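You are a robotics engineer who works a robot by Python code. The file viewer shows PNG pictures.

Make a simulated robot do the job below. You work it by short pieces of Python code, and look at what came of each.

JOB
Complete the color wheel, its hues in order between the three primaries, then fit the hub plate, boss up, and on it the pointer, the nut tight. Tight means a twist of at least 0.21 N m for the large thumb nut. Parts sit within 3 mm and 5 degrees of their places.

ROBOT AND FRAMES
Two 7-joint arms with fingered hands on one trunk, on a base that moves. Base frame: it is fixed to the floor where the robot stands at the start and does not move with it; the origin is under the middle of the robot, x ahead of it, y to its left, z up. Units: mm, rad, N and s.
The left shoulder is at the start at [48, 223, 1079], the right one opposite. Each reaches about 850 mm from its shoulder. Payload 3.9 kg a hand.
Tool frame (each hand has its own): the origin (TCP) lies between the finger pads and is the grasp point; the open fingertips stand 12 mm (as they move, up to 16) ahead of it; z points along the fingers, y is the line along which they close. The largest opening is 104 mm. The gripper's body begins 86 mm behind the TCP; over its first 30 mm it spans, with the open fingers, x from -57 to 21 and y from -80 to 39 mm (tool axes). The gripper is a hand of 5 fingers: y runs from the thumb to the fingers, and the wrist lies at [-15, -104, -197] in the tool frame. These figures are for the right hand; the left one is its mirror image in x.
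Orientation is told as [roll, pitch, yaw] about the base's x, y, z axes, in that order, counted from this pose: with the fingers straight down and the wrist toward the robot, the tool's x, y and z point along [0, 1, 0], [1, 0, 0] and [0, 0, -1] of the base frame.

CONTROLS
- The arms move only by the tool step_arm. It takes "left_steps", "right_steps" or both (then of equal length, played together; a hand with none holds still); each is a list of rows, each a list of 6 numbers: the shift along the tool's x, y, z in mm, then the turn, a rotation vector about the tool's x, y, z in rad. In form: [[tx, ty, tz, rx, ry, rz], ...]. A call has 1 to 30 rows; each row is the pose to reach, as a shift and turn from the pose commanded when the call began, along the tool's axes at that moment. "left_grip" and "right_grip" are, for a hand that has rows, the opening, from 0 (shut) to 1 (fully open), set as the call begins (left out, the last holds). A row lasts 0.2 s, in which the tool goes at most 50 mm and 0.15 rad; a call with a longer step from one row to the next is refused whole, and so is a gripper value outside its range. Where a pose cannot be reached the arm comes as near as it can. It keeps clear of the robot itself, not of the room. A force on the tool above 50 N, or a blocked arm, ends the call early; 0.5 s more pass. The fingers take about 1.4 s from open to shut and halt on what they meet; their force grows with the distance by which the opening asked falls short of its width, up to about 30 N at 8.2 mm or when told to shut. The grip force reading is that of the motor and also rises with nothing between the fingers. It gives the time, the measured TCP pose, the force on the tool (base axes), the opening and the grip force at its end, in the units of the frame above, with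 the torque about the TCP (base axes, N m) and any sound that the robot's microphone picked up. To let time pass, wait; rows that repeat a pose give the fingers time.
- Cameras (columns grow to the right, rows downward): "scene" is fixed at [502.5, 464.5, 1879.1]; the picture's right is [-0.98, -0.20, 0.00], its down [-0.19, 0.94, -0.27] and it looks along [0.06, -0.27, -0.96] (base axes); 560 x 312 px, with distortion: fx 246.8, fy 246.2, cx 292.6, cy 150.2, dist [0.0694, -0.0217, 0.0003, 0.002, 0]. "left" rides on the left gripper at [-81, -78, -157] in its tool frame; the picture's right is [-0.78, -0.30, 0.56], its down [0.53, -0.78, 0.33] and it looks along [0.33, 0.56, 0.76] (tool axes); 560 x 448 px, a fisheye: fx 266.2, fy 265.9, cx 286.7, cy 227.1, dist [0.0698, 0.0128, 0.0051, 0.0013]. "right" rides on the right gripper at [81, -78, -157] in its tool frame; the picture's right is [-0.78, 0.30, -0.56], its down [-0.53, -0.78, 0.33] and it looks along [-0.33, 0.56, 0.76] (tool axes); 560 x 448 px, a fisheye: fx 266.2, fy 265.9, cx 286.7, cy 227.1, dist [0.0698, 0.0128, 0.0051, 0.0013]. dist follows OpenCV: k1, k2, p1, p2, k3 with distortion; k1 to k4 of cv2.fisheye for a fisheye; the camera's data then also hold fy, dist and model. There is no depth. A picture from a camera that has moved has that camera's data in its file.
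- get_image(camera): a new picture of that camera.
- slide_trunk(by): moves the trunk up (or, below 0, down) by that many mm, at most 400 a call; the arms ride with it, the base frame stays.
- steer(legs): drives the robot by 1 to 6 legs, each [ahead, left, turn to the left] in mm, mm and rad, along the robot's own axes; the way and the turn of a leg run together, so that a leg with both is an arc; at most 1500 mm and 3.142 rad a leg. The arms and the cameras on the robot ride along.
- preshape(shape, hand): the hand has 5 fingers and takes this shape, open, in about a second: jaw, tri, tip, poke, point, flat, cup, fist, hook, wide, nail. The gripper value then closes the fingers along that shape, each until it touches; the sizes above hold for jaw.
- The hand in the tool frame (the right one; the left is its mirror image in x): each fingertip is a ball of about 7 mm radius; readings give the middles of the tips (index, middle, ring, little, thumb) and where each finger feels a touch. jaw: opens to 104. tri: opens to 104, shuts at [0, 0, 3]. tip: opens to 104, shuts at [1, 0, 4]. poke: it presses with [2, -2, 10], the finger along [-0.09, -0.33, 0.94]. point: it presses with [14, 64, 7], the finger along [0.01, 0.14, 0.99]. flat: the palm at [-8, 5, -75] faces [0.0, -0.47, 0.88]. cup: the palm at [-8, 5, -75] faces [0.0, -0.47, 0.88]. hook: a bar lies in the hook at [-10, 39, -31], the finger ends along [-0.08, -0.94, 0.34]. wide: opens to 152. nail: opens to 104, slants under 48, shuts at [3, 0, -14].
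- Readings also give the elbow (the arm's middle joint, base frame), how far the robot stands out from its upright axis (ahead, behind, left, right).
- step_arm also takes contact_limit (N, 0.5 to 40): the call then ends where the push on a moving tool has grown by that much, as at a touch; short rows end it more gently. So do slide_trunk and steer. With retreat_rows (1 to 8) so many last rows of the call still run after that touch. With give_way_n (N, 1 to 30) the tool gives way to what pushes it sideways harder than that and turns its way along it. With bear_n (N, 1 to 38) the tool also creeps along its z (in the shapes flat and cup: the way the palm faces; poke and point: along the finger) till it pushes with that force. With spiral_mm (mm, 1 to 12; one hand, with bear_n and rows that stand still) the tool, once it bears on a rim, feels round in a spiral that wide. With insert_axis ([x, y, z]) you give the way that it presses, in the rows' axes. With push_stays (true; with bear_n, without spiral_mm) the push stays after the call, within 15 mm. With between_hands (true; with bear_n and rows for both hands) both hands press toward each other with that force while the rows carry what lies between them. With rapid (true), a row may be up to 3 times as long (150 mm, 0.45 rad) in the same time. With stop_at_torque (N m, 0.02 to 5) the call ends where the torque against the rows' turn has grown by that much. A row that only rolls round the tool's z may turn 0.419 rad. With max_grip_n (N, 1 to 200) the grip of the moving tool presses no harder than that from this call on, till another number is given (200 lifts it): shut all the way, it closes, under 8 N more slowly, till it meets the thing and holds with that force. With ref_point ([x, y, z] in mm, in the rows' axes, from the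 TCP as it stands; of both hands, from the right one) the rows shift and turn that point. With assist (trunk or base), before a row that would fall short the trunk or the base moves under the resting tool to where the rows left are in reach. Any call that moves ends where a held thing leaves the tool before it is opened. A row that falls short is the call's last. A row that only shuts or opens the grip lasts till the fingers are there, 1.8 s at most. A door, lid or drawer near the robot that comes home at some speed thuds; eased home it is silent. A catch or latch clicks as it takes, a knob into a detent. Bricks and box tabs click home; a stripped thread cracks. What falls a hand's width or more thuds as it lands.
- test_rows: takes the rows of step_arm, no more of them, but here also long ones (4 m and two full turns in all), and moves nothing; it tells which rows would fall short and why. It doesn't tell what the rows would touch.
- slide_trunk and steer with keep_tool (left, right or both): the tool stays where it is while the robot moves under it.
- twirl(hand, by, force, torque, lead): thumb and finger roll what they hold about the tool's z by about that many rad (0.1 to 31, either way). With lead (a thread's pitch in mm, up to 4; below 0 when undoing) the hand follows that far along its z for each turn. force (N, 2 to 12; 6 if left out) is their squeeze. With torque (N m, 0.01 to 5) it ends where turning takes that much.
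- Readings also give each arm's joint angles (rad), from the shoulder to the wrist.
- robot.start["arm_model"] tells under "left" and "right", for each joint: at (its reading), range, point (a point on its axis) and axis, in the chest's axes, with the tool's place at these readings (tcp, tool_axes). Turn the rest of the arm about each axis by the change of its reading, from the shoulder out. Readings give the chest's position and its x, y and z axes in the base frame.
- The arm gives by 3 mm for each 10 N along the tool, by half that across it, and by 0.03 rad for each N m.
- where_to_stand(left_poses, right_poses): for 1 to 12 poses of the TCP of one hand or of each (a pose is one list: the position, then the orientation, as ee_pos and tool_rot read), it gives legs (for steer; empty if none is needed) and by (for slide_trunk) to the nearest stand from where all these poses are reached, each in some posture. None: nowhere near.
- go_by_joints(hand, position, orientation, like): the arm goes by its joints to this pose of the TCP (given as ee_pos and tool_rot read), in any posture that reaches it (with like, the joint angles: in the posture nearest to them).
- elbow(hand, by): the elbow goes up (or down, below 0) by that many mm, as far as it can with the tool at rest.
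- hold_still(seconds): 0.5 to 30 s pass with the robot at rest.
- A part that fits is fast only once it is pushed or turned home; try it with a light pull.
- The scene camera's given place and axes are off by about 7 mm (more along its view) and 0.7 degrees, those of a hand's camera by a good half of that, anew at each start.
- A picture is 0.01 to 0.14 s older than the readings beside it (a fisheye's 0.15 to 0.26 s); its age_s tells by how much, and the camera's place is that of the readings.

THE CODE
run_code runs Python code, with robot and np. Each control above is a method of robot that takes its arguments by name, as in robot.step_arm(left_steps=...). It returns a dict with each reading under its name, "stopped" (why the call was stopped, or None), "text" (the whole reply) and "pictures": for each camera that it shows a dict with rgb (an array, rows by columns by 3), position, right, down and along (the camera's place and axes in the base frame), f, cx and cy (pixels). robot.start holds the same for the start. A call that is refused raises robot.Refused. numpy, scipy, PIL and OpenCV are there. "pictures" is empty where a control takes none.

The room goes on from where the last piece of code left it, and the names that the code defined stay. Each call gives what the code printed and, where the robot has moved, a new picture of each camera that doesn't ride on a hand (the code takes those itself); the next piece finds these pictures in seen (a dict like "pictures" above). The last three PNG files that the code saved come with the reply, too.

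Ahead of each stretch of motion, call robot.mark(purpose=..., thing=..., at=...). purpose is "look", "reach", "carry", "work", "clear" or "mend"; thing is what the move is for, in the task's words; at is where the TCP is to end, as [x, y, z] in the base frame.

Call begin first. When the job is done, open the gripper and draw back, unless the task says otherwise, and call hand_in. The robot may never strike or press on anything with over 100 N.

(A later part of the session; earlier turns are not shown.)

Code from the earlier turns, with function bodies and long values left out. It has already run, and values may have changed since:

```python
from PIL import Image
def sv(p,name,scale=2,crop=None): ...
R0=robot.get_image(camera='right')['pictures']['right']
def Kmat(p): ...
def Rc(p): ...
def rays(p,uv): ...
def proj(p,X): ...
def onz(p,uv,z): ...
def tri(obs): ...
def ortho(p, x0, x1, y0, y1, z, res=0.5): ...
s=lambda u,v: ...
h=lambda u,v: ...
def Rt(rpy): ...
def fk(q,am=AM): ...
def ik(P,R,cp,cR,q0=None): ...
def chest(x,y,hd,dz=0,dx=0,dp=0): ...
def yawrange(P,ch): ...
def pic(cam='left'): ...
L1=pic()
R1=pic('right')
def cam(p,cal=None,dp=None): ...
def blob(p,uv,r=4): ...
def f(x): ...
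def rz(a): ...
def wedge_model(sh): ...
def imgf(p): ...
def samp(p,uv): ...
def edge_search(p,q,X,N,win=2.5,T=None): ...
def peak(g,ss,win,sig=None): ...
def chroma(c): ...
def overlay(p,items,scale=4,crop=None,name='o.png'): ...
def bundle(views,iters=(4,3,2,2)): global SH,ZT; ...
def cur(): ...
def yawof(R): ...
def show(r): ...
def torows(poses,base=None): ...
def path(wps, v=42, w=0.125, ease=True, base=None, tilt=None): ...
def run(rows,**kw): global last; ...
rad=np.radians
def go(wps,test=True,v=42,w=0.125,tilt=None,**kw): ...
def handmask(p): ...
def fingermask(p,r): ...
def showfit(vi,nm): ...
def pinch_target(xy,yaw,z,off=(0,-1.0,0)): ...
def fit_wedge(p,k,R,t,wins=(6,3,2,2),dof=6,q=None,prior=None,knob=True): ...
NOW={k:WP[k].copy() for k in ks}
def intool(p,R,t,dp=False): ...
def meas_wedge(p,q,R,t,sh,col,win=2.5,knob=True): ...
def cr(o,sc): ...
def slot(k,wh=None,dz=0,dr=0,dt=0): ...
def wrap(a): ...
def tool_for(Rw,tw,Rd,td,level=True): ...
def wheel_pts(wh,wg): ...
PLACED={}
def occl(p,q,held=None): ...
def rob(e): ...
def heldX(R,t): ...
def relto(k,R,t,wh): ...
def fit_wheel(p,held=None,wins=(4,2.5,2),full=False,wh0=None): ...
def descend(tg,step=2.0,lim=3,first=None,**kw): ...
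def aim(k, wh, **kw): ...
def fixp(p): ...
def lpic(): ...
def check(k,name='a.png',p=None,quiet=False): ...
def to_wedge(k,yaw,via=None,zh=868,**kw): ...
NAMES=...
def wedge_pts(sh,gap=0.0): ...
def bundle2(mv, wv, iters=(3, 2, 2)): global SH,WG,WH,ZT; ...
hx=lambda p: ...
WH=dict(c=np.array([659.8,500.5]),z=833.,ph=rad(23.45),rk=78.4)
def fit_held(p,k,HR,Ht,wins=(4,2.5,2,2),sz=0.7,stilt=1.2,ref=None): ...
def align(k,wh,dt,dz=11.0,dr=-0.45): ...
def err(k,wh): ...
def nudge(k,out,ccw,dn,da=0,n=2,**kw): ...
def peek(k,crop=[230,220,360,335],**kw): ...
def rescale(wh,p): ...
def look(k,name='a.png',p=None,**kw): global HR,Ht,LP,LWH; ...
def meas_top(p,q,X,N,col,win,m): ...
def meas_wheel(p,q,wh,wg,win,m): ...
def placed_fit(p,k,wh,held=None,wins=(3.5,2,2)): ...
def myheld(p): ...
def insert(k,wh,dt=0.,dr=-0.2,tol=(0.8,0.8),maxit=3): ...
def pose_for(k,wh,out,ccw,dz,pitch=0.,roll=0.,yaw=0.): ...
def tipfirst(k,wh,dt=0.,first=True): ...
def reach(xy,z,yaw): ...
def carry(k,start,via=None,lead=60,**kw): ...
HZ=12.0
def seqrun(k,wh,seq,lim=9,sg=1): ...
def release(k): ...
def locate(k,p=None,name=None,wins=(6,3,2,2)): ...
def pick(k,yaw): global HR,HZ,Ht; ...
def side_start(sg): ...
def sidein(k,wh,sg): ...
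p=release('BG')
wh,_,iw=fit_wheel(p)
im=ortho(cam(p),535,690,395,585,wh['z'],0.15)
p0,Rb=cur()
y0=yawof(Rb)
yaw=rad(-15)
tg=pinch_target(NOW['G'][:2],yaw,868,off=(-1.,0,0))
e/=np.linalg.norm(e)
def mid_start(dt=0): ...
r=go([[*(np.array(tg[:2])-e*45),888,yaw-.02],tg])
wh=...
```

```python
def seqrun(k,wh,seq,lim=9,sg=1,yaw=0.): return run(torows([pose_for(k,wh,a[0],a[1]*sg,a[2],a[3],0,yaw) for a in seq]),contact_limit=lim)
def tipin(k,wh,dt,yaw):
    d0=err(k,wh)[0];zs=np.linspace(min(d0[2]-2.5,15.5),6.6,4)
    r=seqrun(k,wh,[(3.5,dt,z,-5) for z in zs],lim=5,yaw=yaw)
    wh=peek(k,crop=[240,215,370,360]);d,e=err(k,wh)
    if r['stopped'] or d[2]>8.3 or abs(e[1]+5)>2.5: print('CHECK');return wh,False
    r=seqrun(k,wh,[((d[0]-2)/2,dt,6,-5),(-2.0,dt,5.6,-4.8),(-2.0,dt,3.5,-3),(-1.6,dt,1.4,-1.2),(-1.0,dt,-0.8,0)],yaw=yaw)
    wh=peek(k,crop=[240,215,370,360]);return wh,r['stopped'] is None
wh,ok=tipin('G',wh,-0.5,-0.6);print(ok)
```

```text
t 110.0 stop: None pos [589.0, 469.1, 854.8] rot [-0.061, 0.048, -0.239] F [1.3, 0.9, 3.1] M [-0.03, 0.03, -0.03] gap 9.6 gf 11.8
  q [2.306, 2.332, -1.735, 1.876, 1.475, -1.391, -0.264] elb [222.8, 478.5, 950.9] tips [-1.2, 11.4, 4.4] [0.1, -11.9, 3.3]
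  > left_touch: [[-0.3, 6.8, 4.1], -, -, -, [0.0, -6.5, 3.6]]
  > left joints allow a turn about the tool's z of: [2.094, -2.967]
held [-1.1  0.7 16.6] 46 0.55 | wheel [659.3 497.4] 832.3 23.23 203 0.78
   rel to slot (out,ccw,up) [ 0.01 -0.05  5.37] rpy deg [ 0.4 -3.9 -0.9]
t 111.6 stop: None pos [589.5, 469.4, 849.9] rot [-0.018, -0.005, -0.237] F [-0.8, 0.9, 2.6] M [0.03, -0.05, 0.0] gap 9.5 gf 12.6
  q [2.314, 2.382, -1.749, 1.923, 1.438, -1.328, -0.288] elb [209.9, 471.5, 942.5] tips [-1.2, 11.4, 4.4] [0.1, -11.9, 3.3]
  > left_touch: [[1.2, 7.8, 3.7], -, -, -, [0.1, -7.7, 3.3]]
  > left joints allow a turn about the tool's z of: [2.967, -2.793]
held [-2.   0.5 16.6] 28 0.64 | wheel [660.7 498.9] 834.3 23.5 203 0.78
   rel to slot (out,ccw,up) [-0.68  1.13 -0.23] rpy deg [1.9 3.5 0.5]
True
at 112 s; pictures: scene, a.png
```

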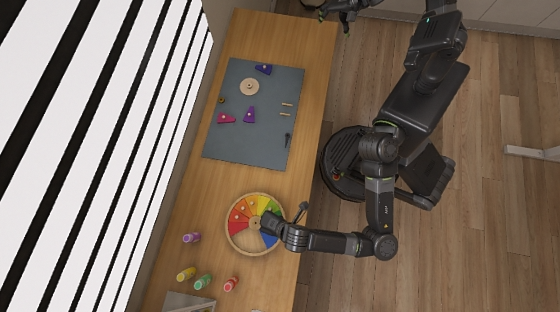

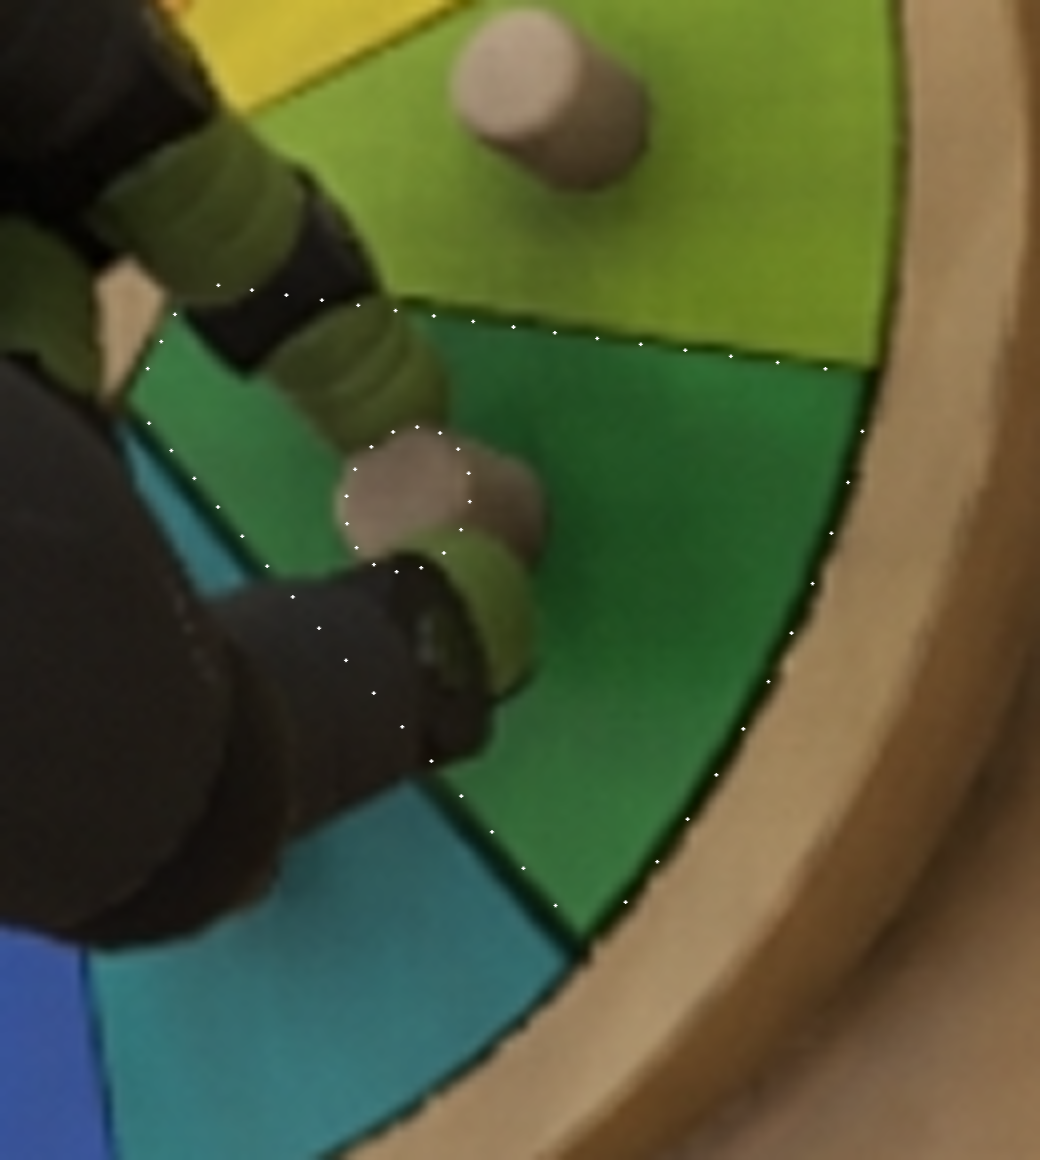

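```python
p=release('G')
print('window corner',tri([(cam(R0),h(708,247)),(cam(L1),h(703,158)),(cam(R1),h(447,99))]))
print('desk corner',tri([(cam(R0),h(735,352)),(cam(L1),h(866,49)),(cam(R1),h(615,243))][1:]))
def to_wedge(k,yaw,via=None,zh=868,**kw):
    p0,Rb=cur();y0=yawof(Rb);tg=pinch_target(NOW[k][:2],yaw,zh,off=(-1.0,0.,0));d=np.array(tg[:2])-p0[:2];L=np.linalg.norm(d);e=d/L
    robot.mark(purpose='reach',thing=NAMES[k]+' wedge',at=[round(tg[0]),round(tg[1]),834])
    wps=[[*(p0[:2]+e*1.5),p0[2]+22,y0],[*(p0[:2]+e*45),900,y0+(yaw-y0)*.10]]+(via or [])+[[*(tg[:2]-e*45),890,yaw-(yaw-y0)*.08],tg]
    return go(wps,**kw)
if to_wedge('RV',rad(-15)) and pick('RV',rad(-15)):
    if carry('RV',side_start(1)):
        wh=look('RV',ref=HZ,name='b.png')
```

```text
t 113.3 stop: None pos [590.1, 468.7, 847.4] rot [-0.018, -0.003, -0.237] F [-0.6, -0.3, 0.6] M [-0.01, -0.01, 0.03] gap 29.0 gf 0.1
  q [2.314, 2.382, -1.751, 1.923, 1.438, -1.328, -0.288] elb [209.9, 471.5, 942.5] tips [-0.3, 22.3, 4.1] [-1.0, -23.1, 2.8]
  > left_mean force: [-0.03, 0.23, 0.74]
  > left joints allow a turn about the tool's z of: [2.967, -2.793]
   G out,ccw,deg [-0.63 -0.28] -1.0 n 31 rms 0.73 sd [0.1  0.11 0.45]
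window corner (array([1023.7886656 , -243.16745404,  898.81559249]), [[-0.7, 0.4], [-0.2, -1.4], [-0.3, -0.2]])
desk corner (array([1027.97535356, -554.40789109,  797.91251256]), [[-0.3, -0.7], [-0.5, 0.4]])
t 117.6 stop: None pos [908.9, 82.0, 870.3] rot [-0.002, -0.001, -0.266] F [0.3, 0.1, -0.2] M [0.02, 0.01, -0.01] gap 29.0 gf 0.0
  q [2.0, 0.853, -2.112, 1.257, 1.463, -0.78, 0.67] elb [577.3, 305.7, 1133.1] tips [-0.3, 22.3, 4.1] [-1.0, -23.1, 2.8]
  > left joints allow a turn about the tool's z of: [1.047, -1.571]
RV at [908.9  79.  818.8] in tool [-2.8  0.7 51.5] 57 0.29 [0.09 0.09 0.4 ]
t 119.0 stop: None pos [910.6, 79.0, 831.3] rot [-0.002, -0.003, -0.255] F [-0.2, 1.1, -1.3] M [0.01, -0.01, 0.01] gap 29.0 gf 0.0
  q [1.92, 0.834, -2.112, 1.232, 1.412, -0.719, 0.723] elb [578.5, 299.2, 1116.5] tips [-0.3, 22.3, 4.1] [-1.0, -23.1, 2.8]
  > left joints allow a turn about the tool's z of: [1.047, -1.571]
RV at [908.3  77.4 819.2] in tool [-2.1 -1.9 12.1] 68 0.74 [0.12 0.08 0.37]
t 120.6 stop: None pos [910.7, 79.2, 830.8] rot [-0.002, -0.003, -0.255] F [-1.2, 0.0, -0.2] M [0.0, -0.02, 0.01] gap 9.7 gf 11.8
  q [1.918, 0.834, -2.112, 1.232, 1.412, -0.717, 0.723] elb [583.0, 300.6, 1117.8] tips [-0.4, 8.6, 3.2] [0.7, -13.2, 3.8]
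  > left_mean force: [0.28, -0.11, -0.19]
  > left_touch: [[-1.3, 4.7, 4.3], -, -, -, [0.2, -8.5, 3.5]]
  > left joints allow a turn about the tool's z of: [1.047, -1.571]
held [-1.8 -1.4 12. ] [ 0.007  0.006 -1.   ] 52 0.32 HZ 11.95
[7.0306e+02 5.6378e+02 8.6105e+02 7.5000e-01] [-3.5  3.   0. ]
t 125.2 stop: None pos [705.0, 562.6, 864.6] rot [-0.005, 0.079, 0.744] F [0.5, 0.7, -0.1] M [-0.03, 0.0, -0.05] gap 9.2 gf 11.9
  q [2.342, 1.95, -1.923, 1.531, 0.953, -1.379, 0.749] elb [336.5, 498.9, 1006.4] tips [-1.2, 9.4, 3.3] [-0.5, -12.8, 2.8]
  > left_touch: [[-1.4, 5.7, 3.2], -, -, -, [-0.3, -8.4, 3.6]]
  > left joints allow a turn about the tool's z of: [1.571, -1.92]
held [-1.9 -1.5 12. ] 54 0.37 | wheel [661.7 498.5] 834.3 22.97 266 0.78
   rel to slot (out,ccw,up) [-4.48  2.69 19.55] rpy deg [0.5 4.5 1.9]
at 125 s; pictures: scene, a.png, b.png
```

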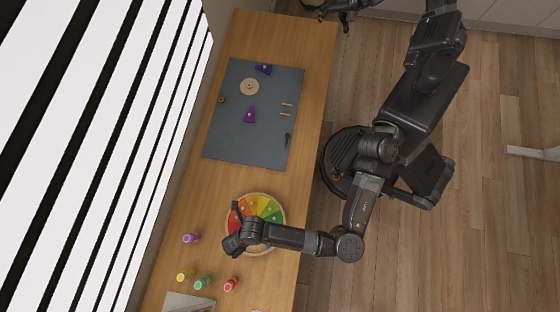

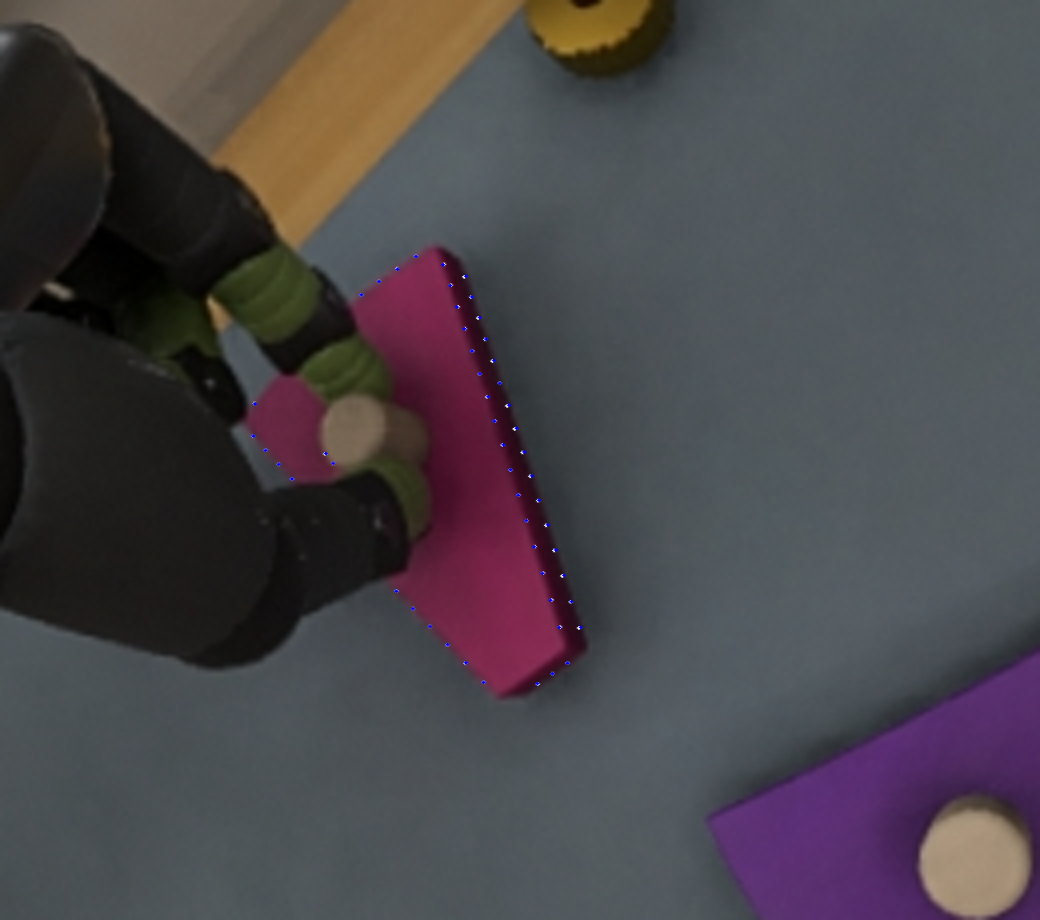

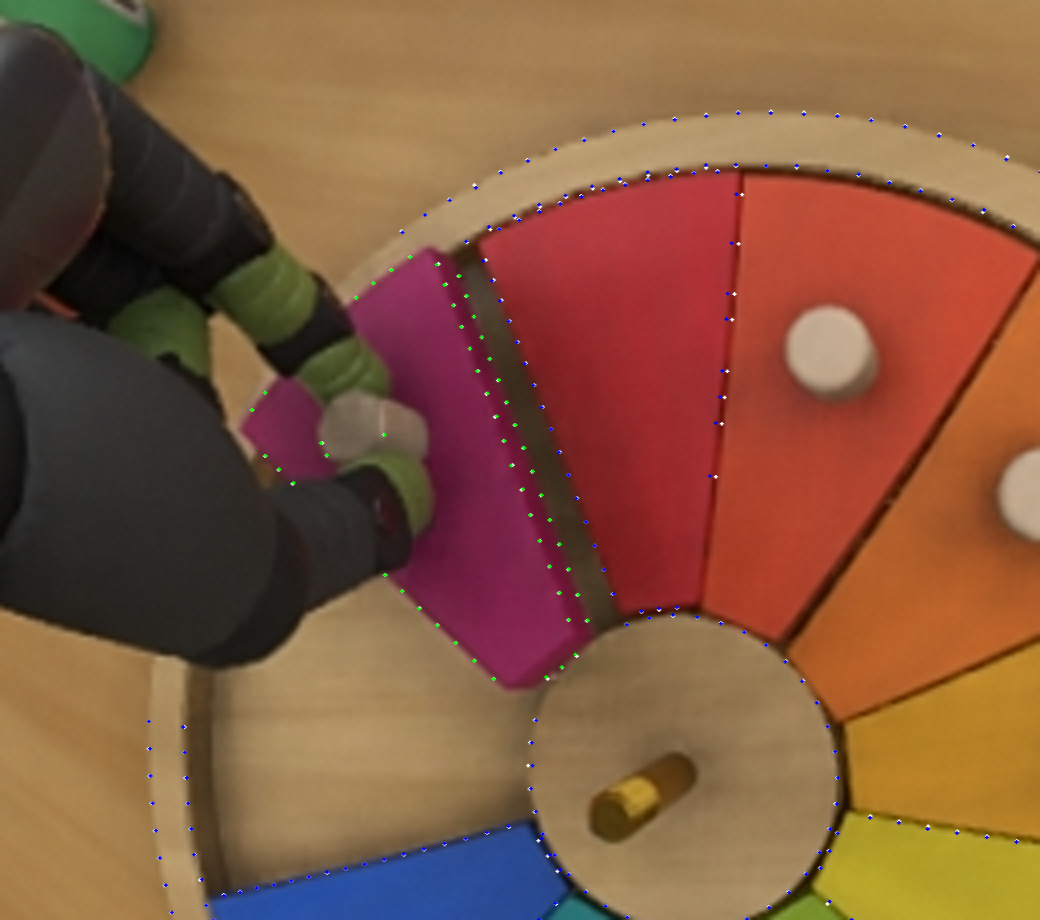

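```python
def sidein(k,wh,sg):
    d0=err(k,wh)[0];z1=max(min(d0[2]-2.5,16),12.5);zs=np.linspace(z1,6.0,4)
    r=seqrun(k,wh,[(-3.3,3.0,z,5) for z in zs],sg=sg,lim=5,yaw=-.6*sg)
    wh=peek(k,crop=[240,215,370,360]);d,e=err(k,wh)
    if r['stopped'] or d[2]>8.0 or abs(e[1]-5)>3: print('CHECK');return wh,False
    r=seqrun(k,wh,[(-0.8,2.0,5.1,5),(1.2,1.3,4.8,4.8),(1.3,1.2,3,2.8),(1.2,1.0,1.2,.8),(.8,-.4,.5,0),(.4,-1.5,.3,0),(.3,-1.4,-.5,0)],sg=sg,yaw=-.6*sg)
    wh=peek(k,crop=[240,215,370,360]);return wh,r['stopped'] is None
wh,ok=sidein('RV',wh,1);print(ok)
```

```text
t 126.5 stop: None pos [703.2, 565.1, 849.7] rot [-0.014, 0.085, 0.704] F [-0.4, 0.1, 0.0] M [-0.02, -0.02, -0.04] gap 9.4 gf 11.6
  q [2.334, 1.969, -1.943, 1.522, 0.977, -1.323, 0.705] elb [327.6, 494.4, 1000.3] tips [-1.2, 9.4, 3.3] [0.3, -13.5, 1.7]
  > left_touch: [[-0.7, 6.3, 4.0], -, -, -, [-0.3, -8.1, 3.4]]
  > left joints allow a turn about the tool's z of: [1.571, -2.094]
held [-1.4 -1.2 11.9] 51 0.38 | wheel [661.5 499.8] 832.4 23.03 243 0.83
   rel to slot (out,ccw,up) [-3.54  5.09  4.88] rpy deg [ 1.8  5.1 -0.7]
t 128.5 stop: None pos [710.3, 562.5, 847.1] rot [-0.023, -0.009, 0.711] F [-2.0, 1.2, 1.6] M [0.01, 0.04, 0.05] gap 8.5 gf 12.3
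  q [2.372, 2.014, -1.998, 1.59, 0.873, -1.257, 0.771] elb [315.3, 492.3, 990.8] tips [-1.0, 9.1, 3.5] [0.9, -14.2, 1.9]
  > left_touch: [[0.3, 5.0, 4.3], -, -, -, [2.4, -9.2, 2.7]]
  > left joints allow a turn about the tool's z of: [1.571, -2.094]
held [ 0.7 -1.  11.8] 37 0.46 | wheel [661.8 499.6] 833.6 23.11 220 0.8
   rel to slot (out,ccw,up) [ 0.53 -0.22  2.07] rpy deg [1.3 0.  0.3]
True
at 128 s; pictures: scene, a.png
```

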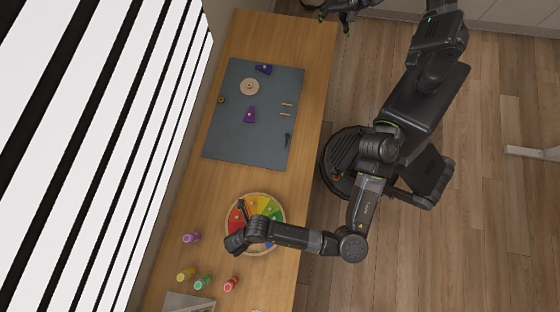

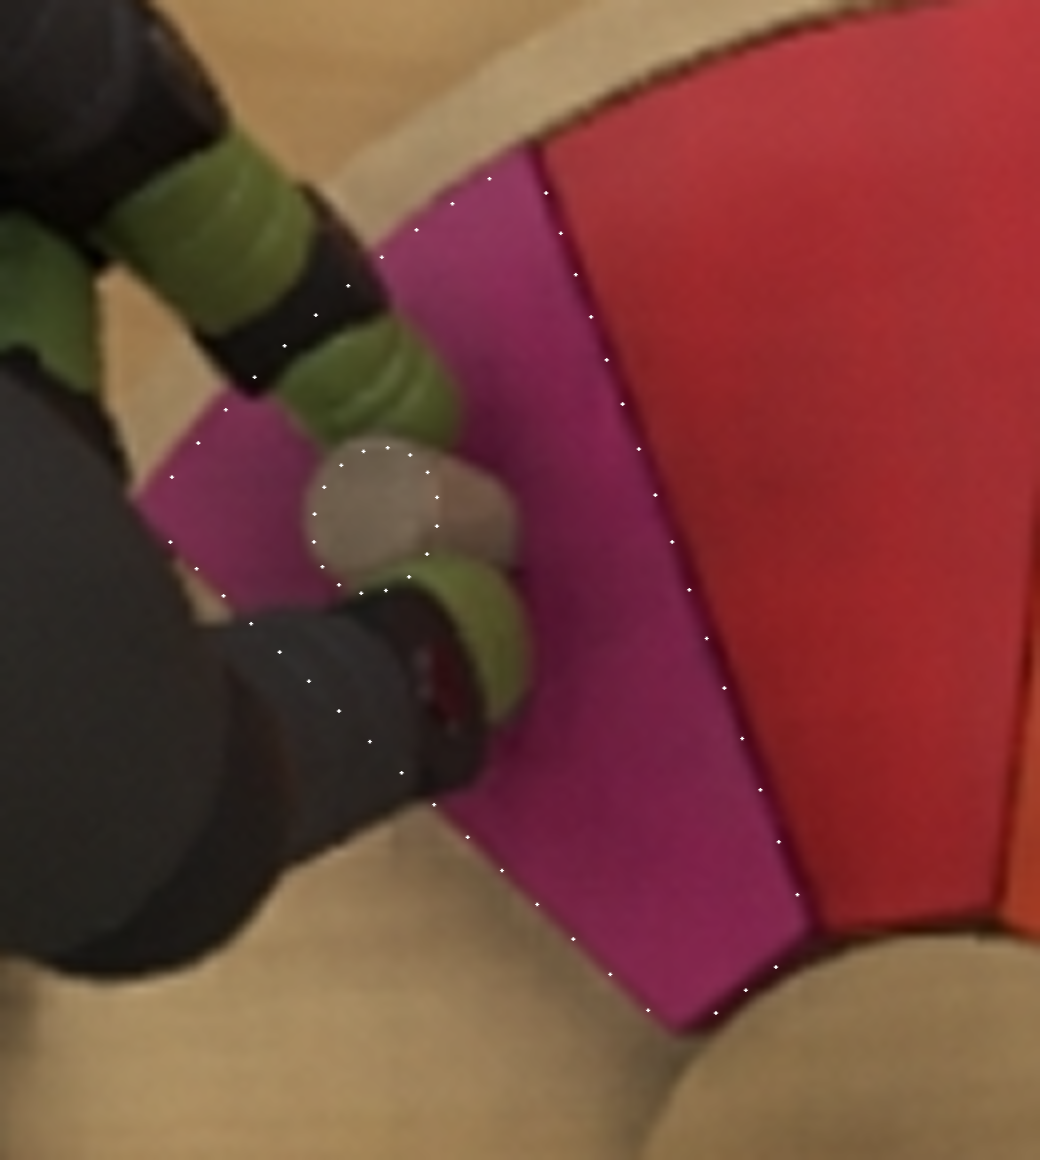

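```python
nudge('RV',-0.3,0.4,2.2,n=1)
p=release('RV')
import shutil;shutil.copy('b.png','c.png')
WH['c']=np.array([661.,499.])
if to_wedge('BV',rad(20)) and pick('BV',rad(20)):
    if carry('BV',side_start(-1),lead=50):
        wh=look('BV',ref=HZ,name='b.png')
```

```text
t 129.1 stop: None pos [710.1, 562.7, 844.6] rot [-0.027, -0.01, 0.711] F [-2.4, 1.6, 0.0] M [0.0, 0.01, -0.01] gap 8.2 gf 12.1
  q [2.37, 2.014, -2.004, 1.588, 0.873, -1.25, 0.773] elb [315.3, 492.3, 990.8] tips [-1.0, 9.1, 3.5] [0.9, -14.5, 3.0]
  > left_touch: [[0.7, 5.1, 4.1], -, -, -, [0.7, -9.0, 3.6]]
  > left joints allow a turn about the tool's z of: [1.571, -2.094]
t 130.8 stop: None pos [710.5, 562.2, 844.3] rot [-0.027, -0.01, 0.711] F [-0.5, 0.2, 0.5] M [0.0, 0.01, -0.01] gap 30.2 gf 0.0
  q [2.372, 2.014, -2.004, 1.588, 0.873, -1.25, 0.775] elb [315.3, 492.3, 990.8] tips [0.5, 22.4, 4.0] [1.3, -23.3, 3.9]
  > left_mean force: [-0.43, 0.36, 0.2]
  > left joints allow a turn about the tool's z of: [1.571, -2.094]
   RV out,ccw,deg [ 0.53 -0.8 ] 0.07 n 15 rms 0.33 sd [0.14 0.14 0.44]
t 136.3 stop: None pos [781.2, -210.9, 869.4] rot [-0.001, -0.002, 0.345] F [-0.9, -0.2, 0.4] M [0.0, 0.0, -0.05] gap 30.2 gf 0.1
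  q [1.887, 0.065, -1.951, 1.025, 1.269, -1.445, 1.761] elb [577.7, 52.3, 1121.6] tips [0.5, 22.4, 4.0] [1.3, -23.3, 3.9]
  > left joints allow a turn about the tool's z of: [2.269, -0.524]
BV at [ 787.1 -209.3  819.2] in tool [-0.4  6.  50.2] 54 0.29 [0.11 0.08 0.45]
t 137.6 stop: None pos [785.6, -209.1, 830.4] rot [0.004, 0.007, 0.352] F [1.0, 0.0, 0.6] M [0.0, -0.01, 0.06] gap 30.2 gf 0.1
  q [1.813, 0.054, -1.962, 0.979, 1.23, -1.403, 1.772] elb [575.6, 47.9, 1102.7] tips [0.5, 22.4, 4.0] [1.3, -23.3, 3.9]
  > left_touch: [[-3.9, 24.9, 11.7], -, -, -, -]
  > left joints allow a turn about the tool's z of: [2.094, -0.524]
BV at [ 784.3 -212.2  818.5] in tool [-2.5 -2.2 11.9] 31 0.6 [0.19 0.09 0.36]
t 138.2 stop: None pos [785.4, -211.8, 832.1] rot [0.004, 0.007, 0.352] F [0.8, -0.1, 0.3] M [0.02, 0.0, 0.01] gap 29.6 gf 0.0
  q [1.815, 0.049, -1.957, 0.976, 1.232, -1.408, 1.77] elb [579.2, 43.2, 1100.9] tips [0.0, 22.0, 4.7] [1.3, -23.3, 3.9]
  > left joints allow a turn about the tool's z of: [2.094, -0.524]
BV at [ 785.5 -212.7  818.7] in tool [-0.9 -0.1 13.4] 31 0.39 [0.17 0.08 0.35]
t 139.6 stop: None pos [785.6, -211.8, 831.6] rot [0.004, 0.007, 0.352] F [-0.9, 0.1, 0.2] M [0.01, 0.03, 0.02] gap 9.3 gf 11.5
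  q [1.815, 0.049, -1.957, 0.976, 1.232, -1.408, 1.77] elb [580.0, 43.4, 1100.7] tips [-1.3, 9.6, 4.2] [1.0, -12.9, 3.1]
  > left_mean force: [-0.07, -0.03, 0.05]
  > left_touch: [[-1.3, 5.0, 3.4], -, -, -, [0.6, -7.8, 3.3]]
  > left joints allow a turn about the tool's z of: [2.094, -0.524]
held [-0.9 -1.  13.2] [ 0.005  0.007 -1.   ] 33 0.53 HZ 13.08
[ 6.3502e+02  5.7051e+02  8.6241e+02 -7.4000e-01] [-4.7 -2.5 -0.1]
t 145.5 stop: None pos [636.9, 570.4, 861.7] rot [-0.031, -0.091, -0.738] F [-0.2, 0.5, -0.4] M [0.02, -0.01, -0.01] gap 8.4 gf 5.2
  q [2.421, 2.018, -1.78, 1.07, 1.801, -1.588, -1.196] elb [321.4, 495.4, 991.3] tips [-1.3, 9.6, 4.2] [-2.8, -12.6, 3.3]
  > left_touch: [[-0.3, 6.0, 3.4], -, -, -, [-0.6, -7.8, 2.8]]
  > left joints allow a turn about the tool's z of: [0.698, -3.142]
held [-1.  -1.1 13.3] 51 0.62 | wheel [659.4 499.3] 833.0 23.47 274 0.71
   rel to slot (out,ccw,up) [-4.97 -6.25 15.74] rpy deg [2.2 2.7 6.7]
at 146 s; pictures: scene, c.png, a.png, b.png
```

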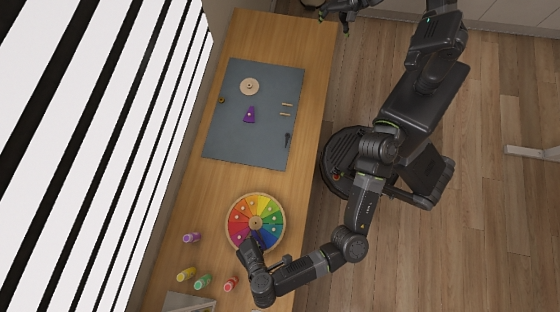

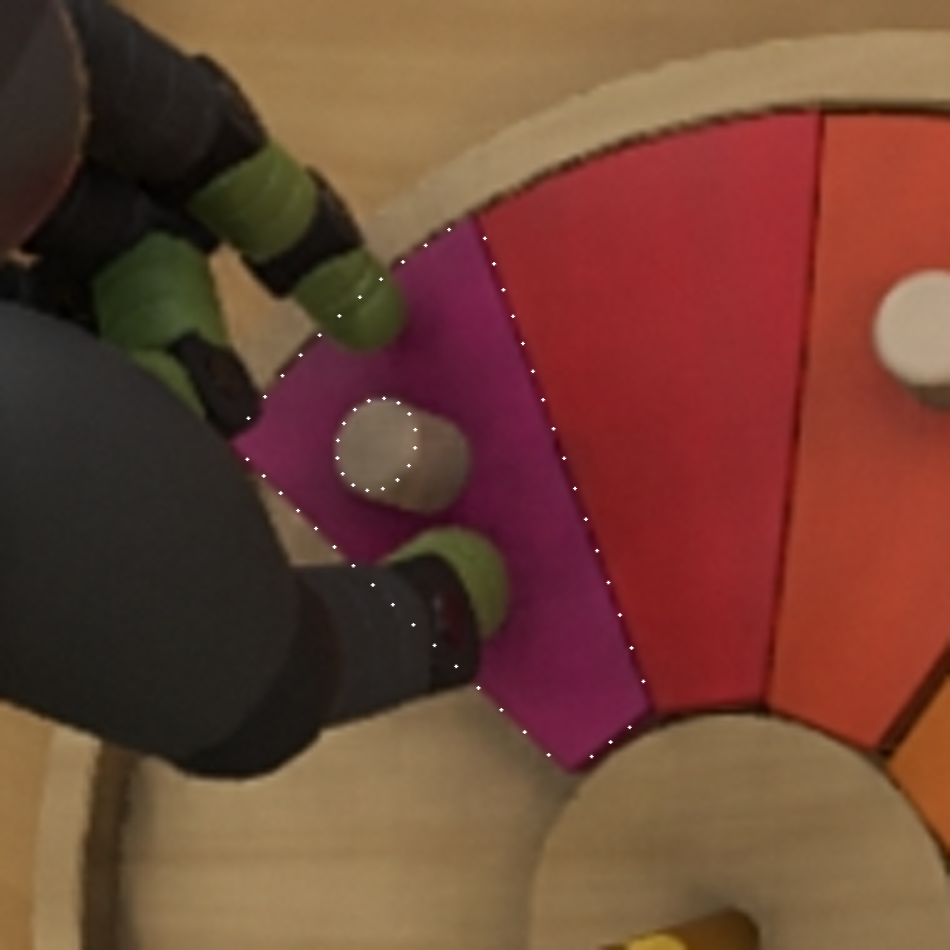

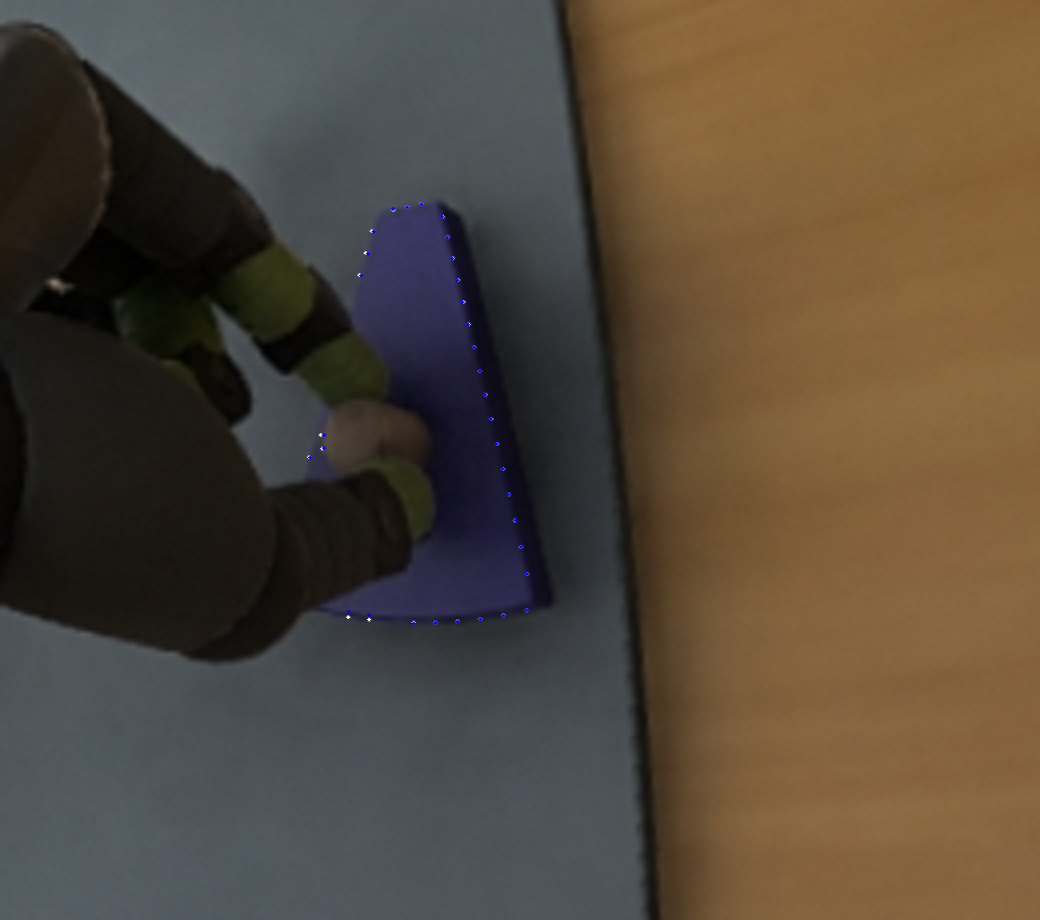

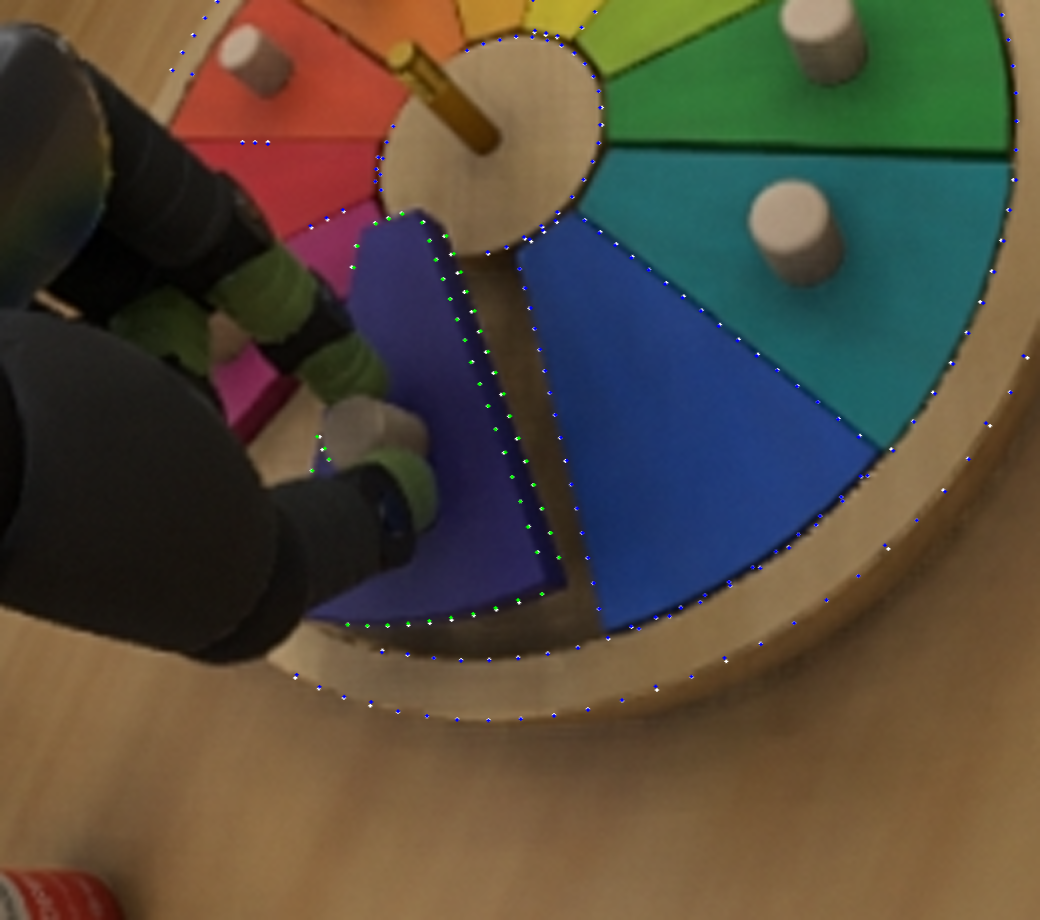

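```python
wh=look('BV',ref=HZ,name=None,p=LP,stilt=3)
wh,ok=sidein('BV',wh,-1);print(ok)
```

```text
held [-1.1 -1.2 13.2] 54 0.5 | wheel [659.4 499.3] 833.0 23.47 274 0.71
   rel to slot (out,ccw,up) [-4.86 -5.87 15.91] rpy deg [3.4 2.4 6.8]
t 146.8 stop: None pos [631.0, 572.2, 852.7] rot [0.011, -0.153, -0.85] F [0.1, -0.6, 0.0] M [-0.01, -0.01, -0.03] gap 8.4 gf 5.3
  q [2.452, 2.03, -1.808, 1.014, 1.855, -1.623, -1.363] elb [319.6, 491.2, 983.5] tips [-1.3, 9.6, 4.2] [-1.1, -13.2, 3.0]
  > left_touch: [[0.0, 6.0, 4.5], -, -, -, [0.6, -8.0, 3.4]]
  > left joints allow a turn about the tool's z of: [0.698, -3.665]
held [-0.5 -1.3 13.1] 52 0.37 | wheel [659.4 499.9] 833.3 23.16 226 0.71
   rel to slot (out,ccw,up) [-1.83 -2.43  6.66] rpy deg [-1.1  4.2 -2. ]
t 148.4 stop: None pos [629.5, 570.0, 846.2] rot [0.018, -0.079, -0.809] F [2.1, -0.4, 0.0] M [-0.04, -0.03, 0.04] gap 7.0 gf 11.8
  q [2.412, 2.054, -1.799, 1.103, 1.801, -1.574, -1.288] elb [308.5, 490.9, 982.0] tips [-0.8, 10.5, 5.2] [0.4, -12.3, 3.5]
  > left_touch: [[0.5, 6.9, 3.6], -, -, -, [0.2, -7.3, 3.0]]
  > left joints allow a turn about the tool's z of: [1.222, -3.491]
held [-1.7 -0.  13. ] 33 0.4 | wheel [660.2 498.3] 833.0 23.2 239 0.73
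   rel to slot (out,ccw,up) [-1.5   0.53  0.55] rpy deg [-3.  -0.1 -0.4]
True
at 148 s; pictures: scene, a.png
```

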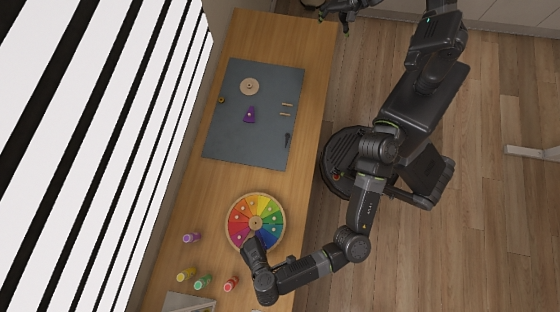

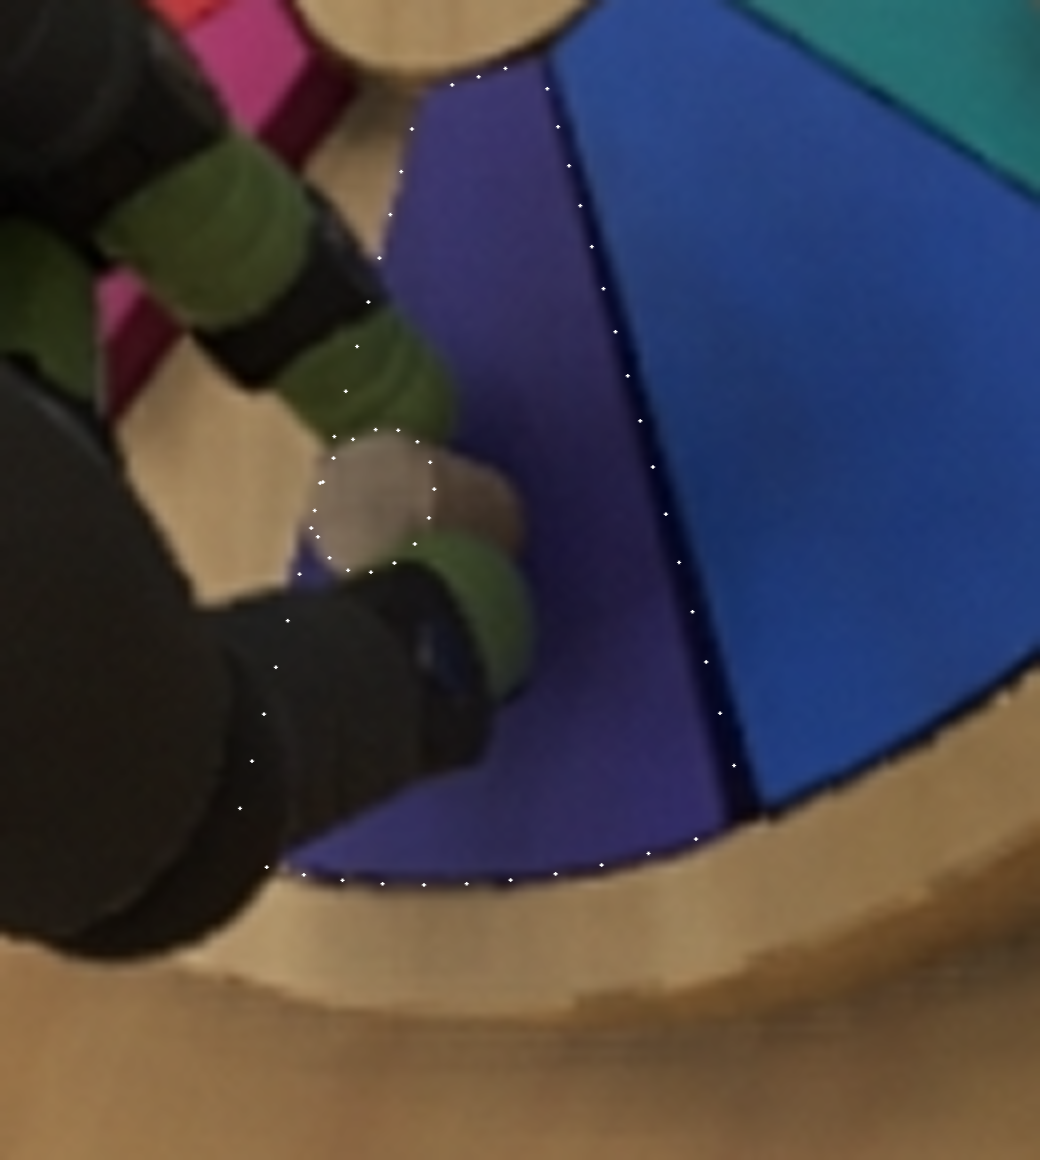

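```python
robot.mark(purpose='work',thing='blue-violet wedge',at=[629,570,846])
nudge('BV',0.2,0.2,0.6,da=2.2,n=1)
p=release('BV');shutil.copy('b.png','c.png')
wh,_,iw=fit_wheel(p);placed_fit(p,'RV',wh)
if to_wedge('V',rad(50)) and pick('V',rad(50)):
    if carry('V',mid_start(-0.4),lead=50):
        wh=look('V',ref=HZ,name='b.png')
        for k in ('RV','BV'): placed_fit(LP,k,wh,myheld(LP))
```

```text
t 149.1 stop: None pos [628.5, 572.3, 846.2] rot [0.023, -0.076, -0.771] F [1.9, -2.2, 2.0] M [0.0, 0.02, -0.05] gap 7.7 gf 12.1
  q [2.405, 2.072, -1.794, 1.134, 1.787, -1.546, -1.246] elb [301.9, 494.2, 979.3] tips [-1.2, 9.7, 4.4] [0.3, -12.2, 1.9]
  > left_touch: [[0.4, 6.8, 3.6], -, -, -, [-0.6, -7.3, 2.7]]
  > left joints allow a turn about the tool's z of: [1.571, -3.491]
t 150.7 stop: None pos [627.3, 572.4, 845.1] rot [0.023, -0.074, -0.771] F [0.4, 0.3, 2.0] M [0.07, 0.04, -0.01] gap 37.4 gf 0.2
  q [2.405, 2.072, -1.792, 1.136, 1.785, -1.546, -1.246] elb [301.9, 494.2, 979.3] tips [0.0, 24.0, 4.6] [-0.5, -29.4, 3.2]
  > left_mean force: [0.82, -0.85, 1.52]
  > left_touch: [-, -, -, -, [-3.9, -32.9, 11.9]]
  > left joints allow a turn about the tool's z of: [1.571, -3.491]
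   BV out,ccw,deg [ 0.43 -0.82] -1.04 n 12 rms 0.92 sd [0.27 0.23 0.8 ]
   RV out,ccw,deg [ 0.28 -0.89] 0.15 n 5 rms 0.08 sd [0.22 0.54 1.49]
t 155.4 stop: None pos [797.2, 42.2, 868.9] rot [0.001, 0.002, 0.873] F [-0.7, -0.3, 0.0] M [-0.03, 0.0, -0.02] gap 30.7 gf 0.0
  q [1.977, 0.648, -2.011, 1.522, 1.253, -1.651, 2.135] elb [595.6, 240.0, 1139.7] tips [0.0, 24.0, 4.6] [-0.4, -23.4, 2.7]
  > left joints allow a turn about the tool's z of: [3.491, -1.571]
V at [798.8  45.9 819.1] in tool [ 1.2  4.  49.8] 56 0.43 [0.12 0.1  0.74]
t 156.9 stop: None pos [800.4, 48.8, 834.1] rot [0.001, 0.002, 0.873] F [-0.4, -0.3, 1.0] M [-0.01, -0.02, -0.01] gap 30.7 gf 0.0
  q [1.937, 0.649, -2.049, 1.517, 1.227, -1.593, 2.164] elb [599.6, 241.5, 1125.0] tips [0.0, 24.0, 4.6] [-0.4, -23.4, 2.7]
  > left joints allow a turn about the tool's z of: [3.491, -1.571]
V at [800.4  43.5 819. ] in tool [-3.4 -4.  15.1] 48 0.68 [0.1  0.12 0.45]
t 157.4 stop: None pos [799.6, 44.0, 833.7] rot [0.001, 0.002, 0.873] F [-0.6, -0.2, -0.8] M [0.0, 0.01, 0.02] gap 30.7 gf 0.0
  q [1.93, 0.637, -2.046, 1.506, 1.229, -1.595, 2.168] elb [600.3, 237.3, 1126.5] tips [0.0, 24.0, 4.6] [-0.4, -23.4, 2.7]
  > left joints allow a turn about the tool's z of: [3.491, -1.396]
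V at [799.   40.6 819.3] in tool [-1.8 -3.  14.4] 48 0.63 [0.11 0.12 0.46]
t 159.1 stop: None pos [799.5, 44.2, 833.7] rot [0.001, 0.002, 0.873] F [-0.6, -0.1, -1.0] M [0.03, 0.01, 0.0] gap 9.9 gf 5.6
  q [1.93, 0.637, -2.046, 1.508, 1.229, -1.595, 2.168] elb [600.3, 237.3, 1126.5] tips [-1.2, 12.2, 5.0] [-0.3, -11.1, 3.1]
  > left_mean force: [0.03, -0.22, 0.15]
  > left_touch: [[1.5, 8.0, 3.7], -, -, -, [0.7, -6.0, 3.0]]
  > left joints allow a turn about the tool's z of: [3.491, -1.396]
held [ 1.   1.5 14.5] [ 0.009  0.008 -1.   ] 39 0.52 HZ 14.48
[6.7056e+02 5.7521e+02 8.6489e+02 7.9000e-01] [ 5.6 -0.5  0.1]
t 164.0 stop: None pos [670.5, 574.8, 862.3] rot [0.055, -0.076, 0.792] F [-0.9, 0.1, 0.1] M [0.0, 0.0, -0.04] gap 9.6 gf 5.5
  q [2.34, 2.107, -1.908, 1.751, 0.724, -1.386, 0.826] elb [288.1, 491.9, 978.3] tips [-1.2, 12.2, 5.0] [-0.9, -10.9, 3.2]
  > left_touch: [[1.2, 7.5, 3.6], -, -, -, [0.8, -6.2, 3.2]]
  > left joints allow a turn about the tool's z of: [2.443, -2.618]
held [ 1.6  0.8 14.3] 38 0.59 | wheel [661.1 499.3] 832.9 23.14 254 0.81
   rel to slot (out,ccw,up) [ 1.78  0.39 15.06] rpy deg [-0.4 -3.2  5.5]
   RV out,ccw,deg [ 0.22 -0.86] 0.13 n 14 rms 0.41 sd [0.12 1.15 1.52]
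   BV out,ccw,deg [-0.08 -1.28] -0.59 n 19 rms 0.71 sd [0.28 0.12 0.41]
at 164 s; pictures: scene, c.png, a.png, b.png
```

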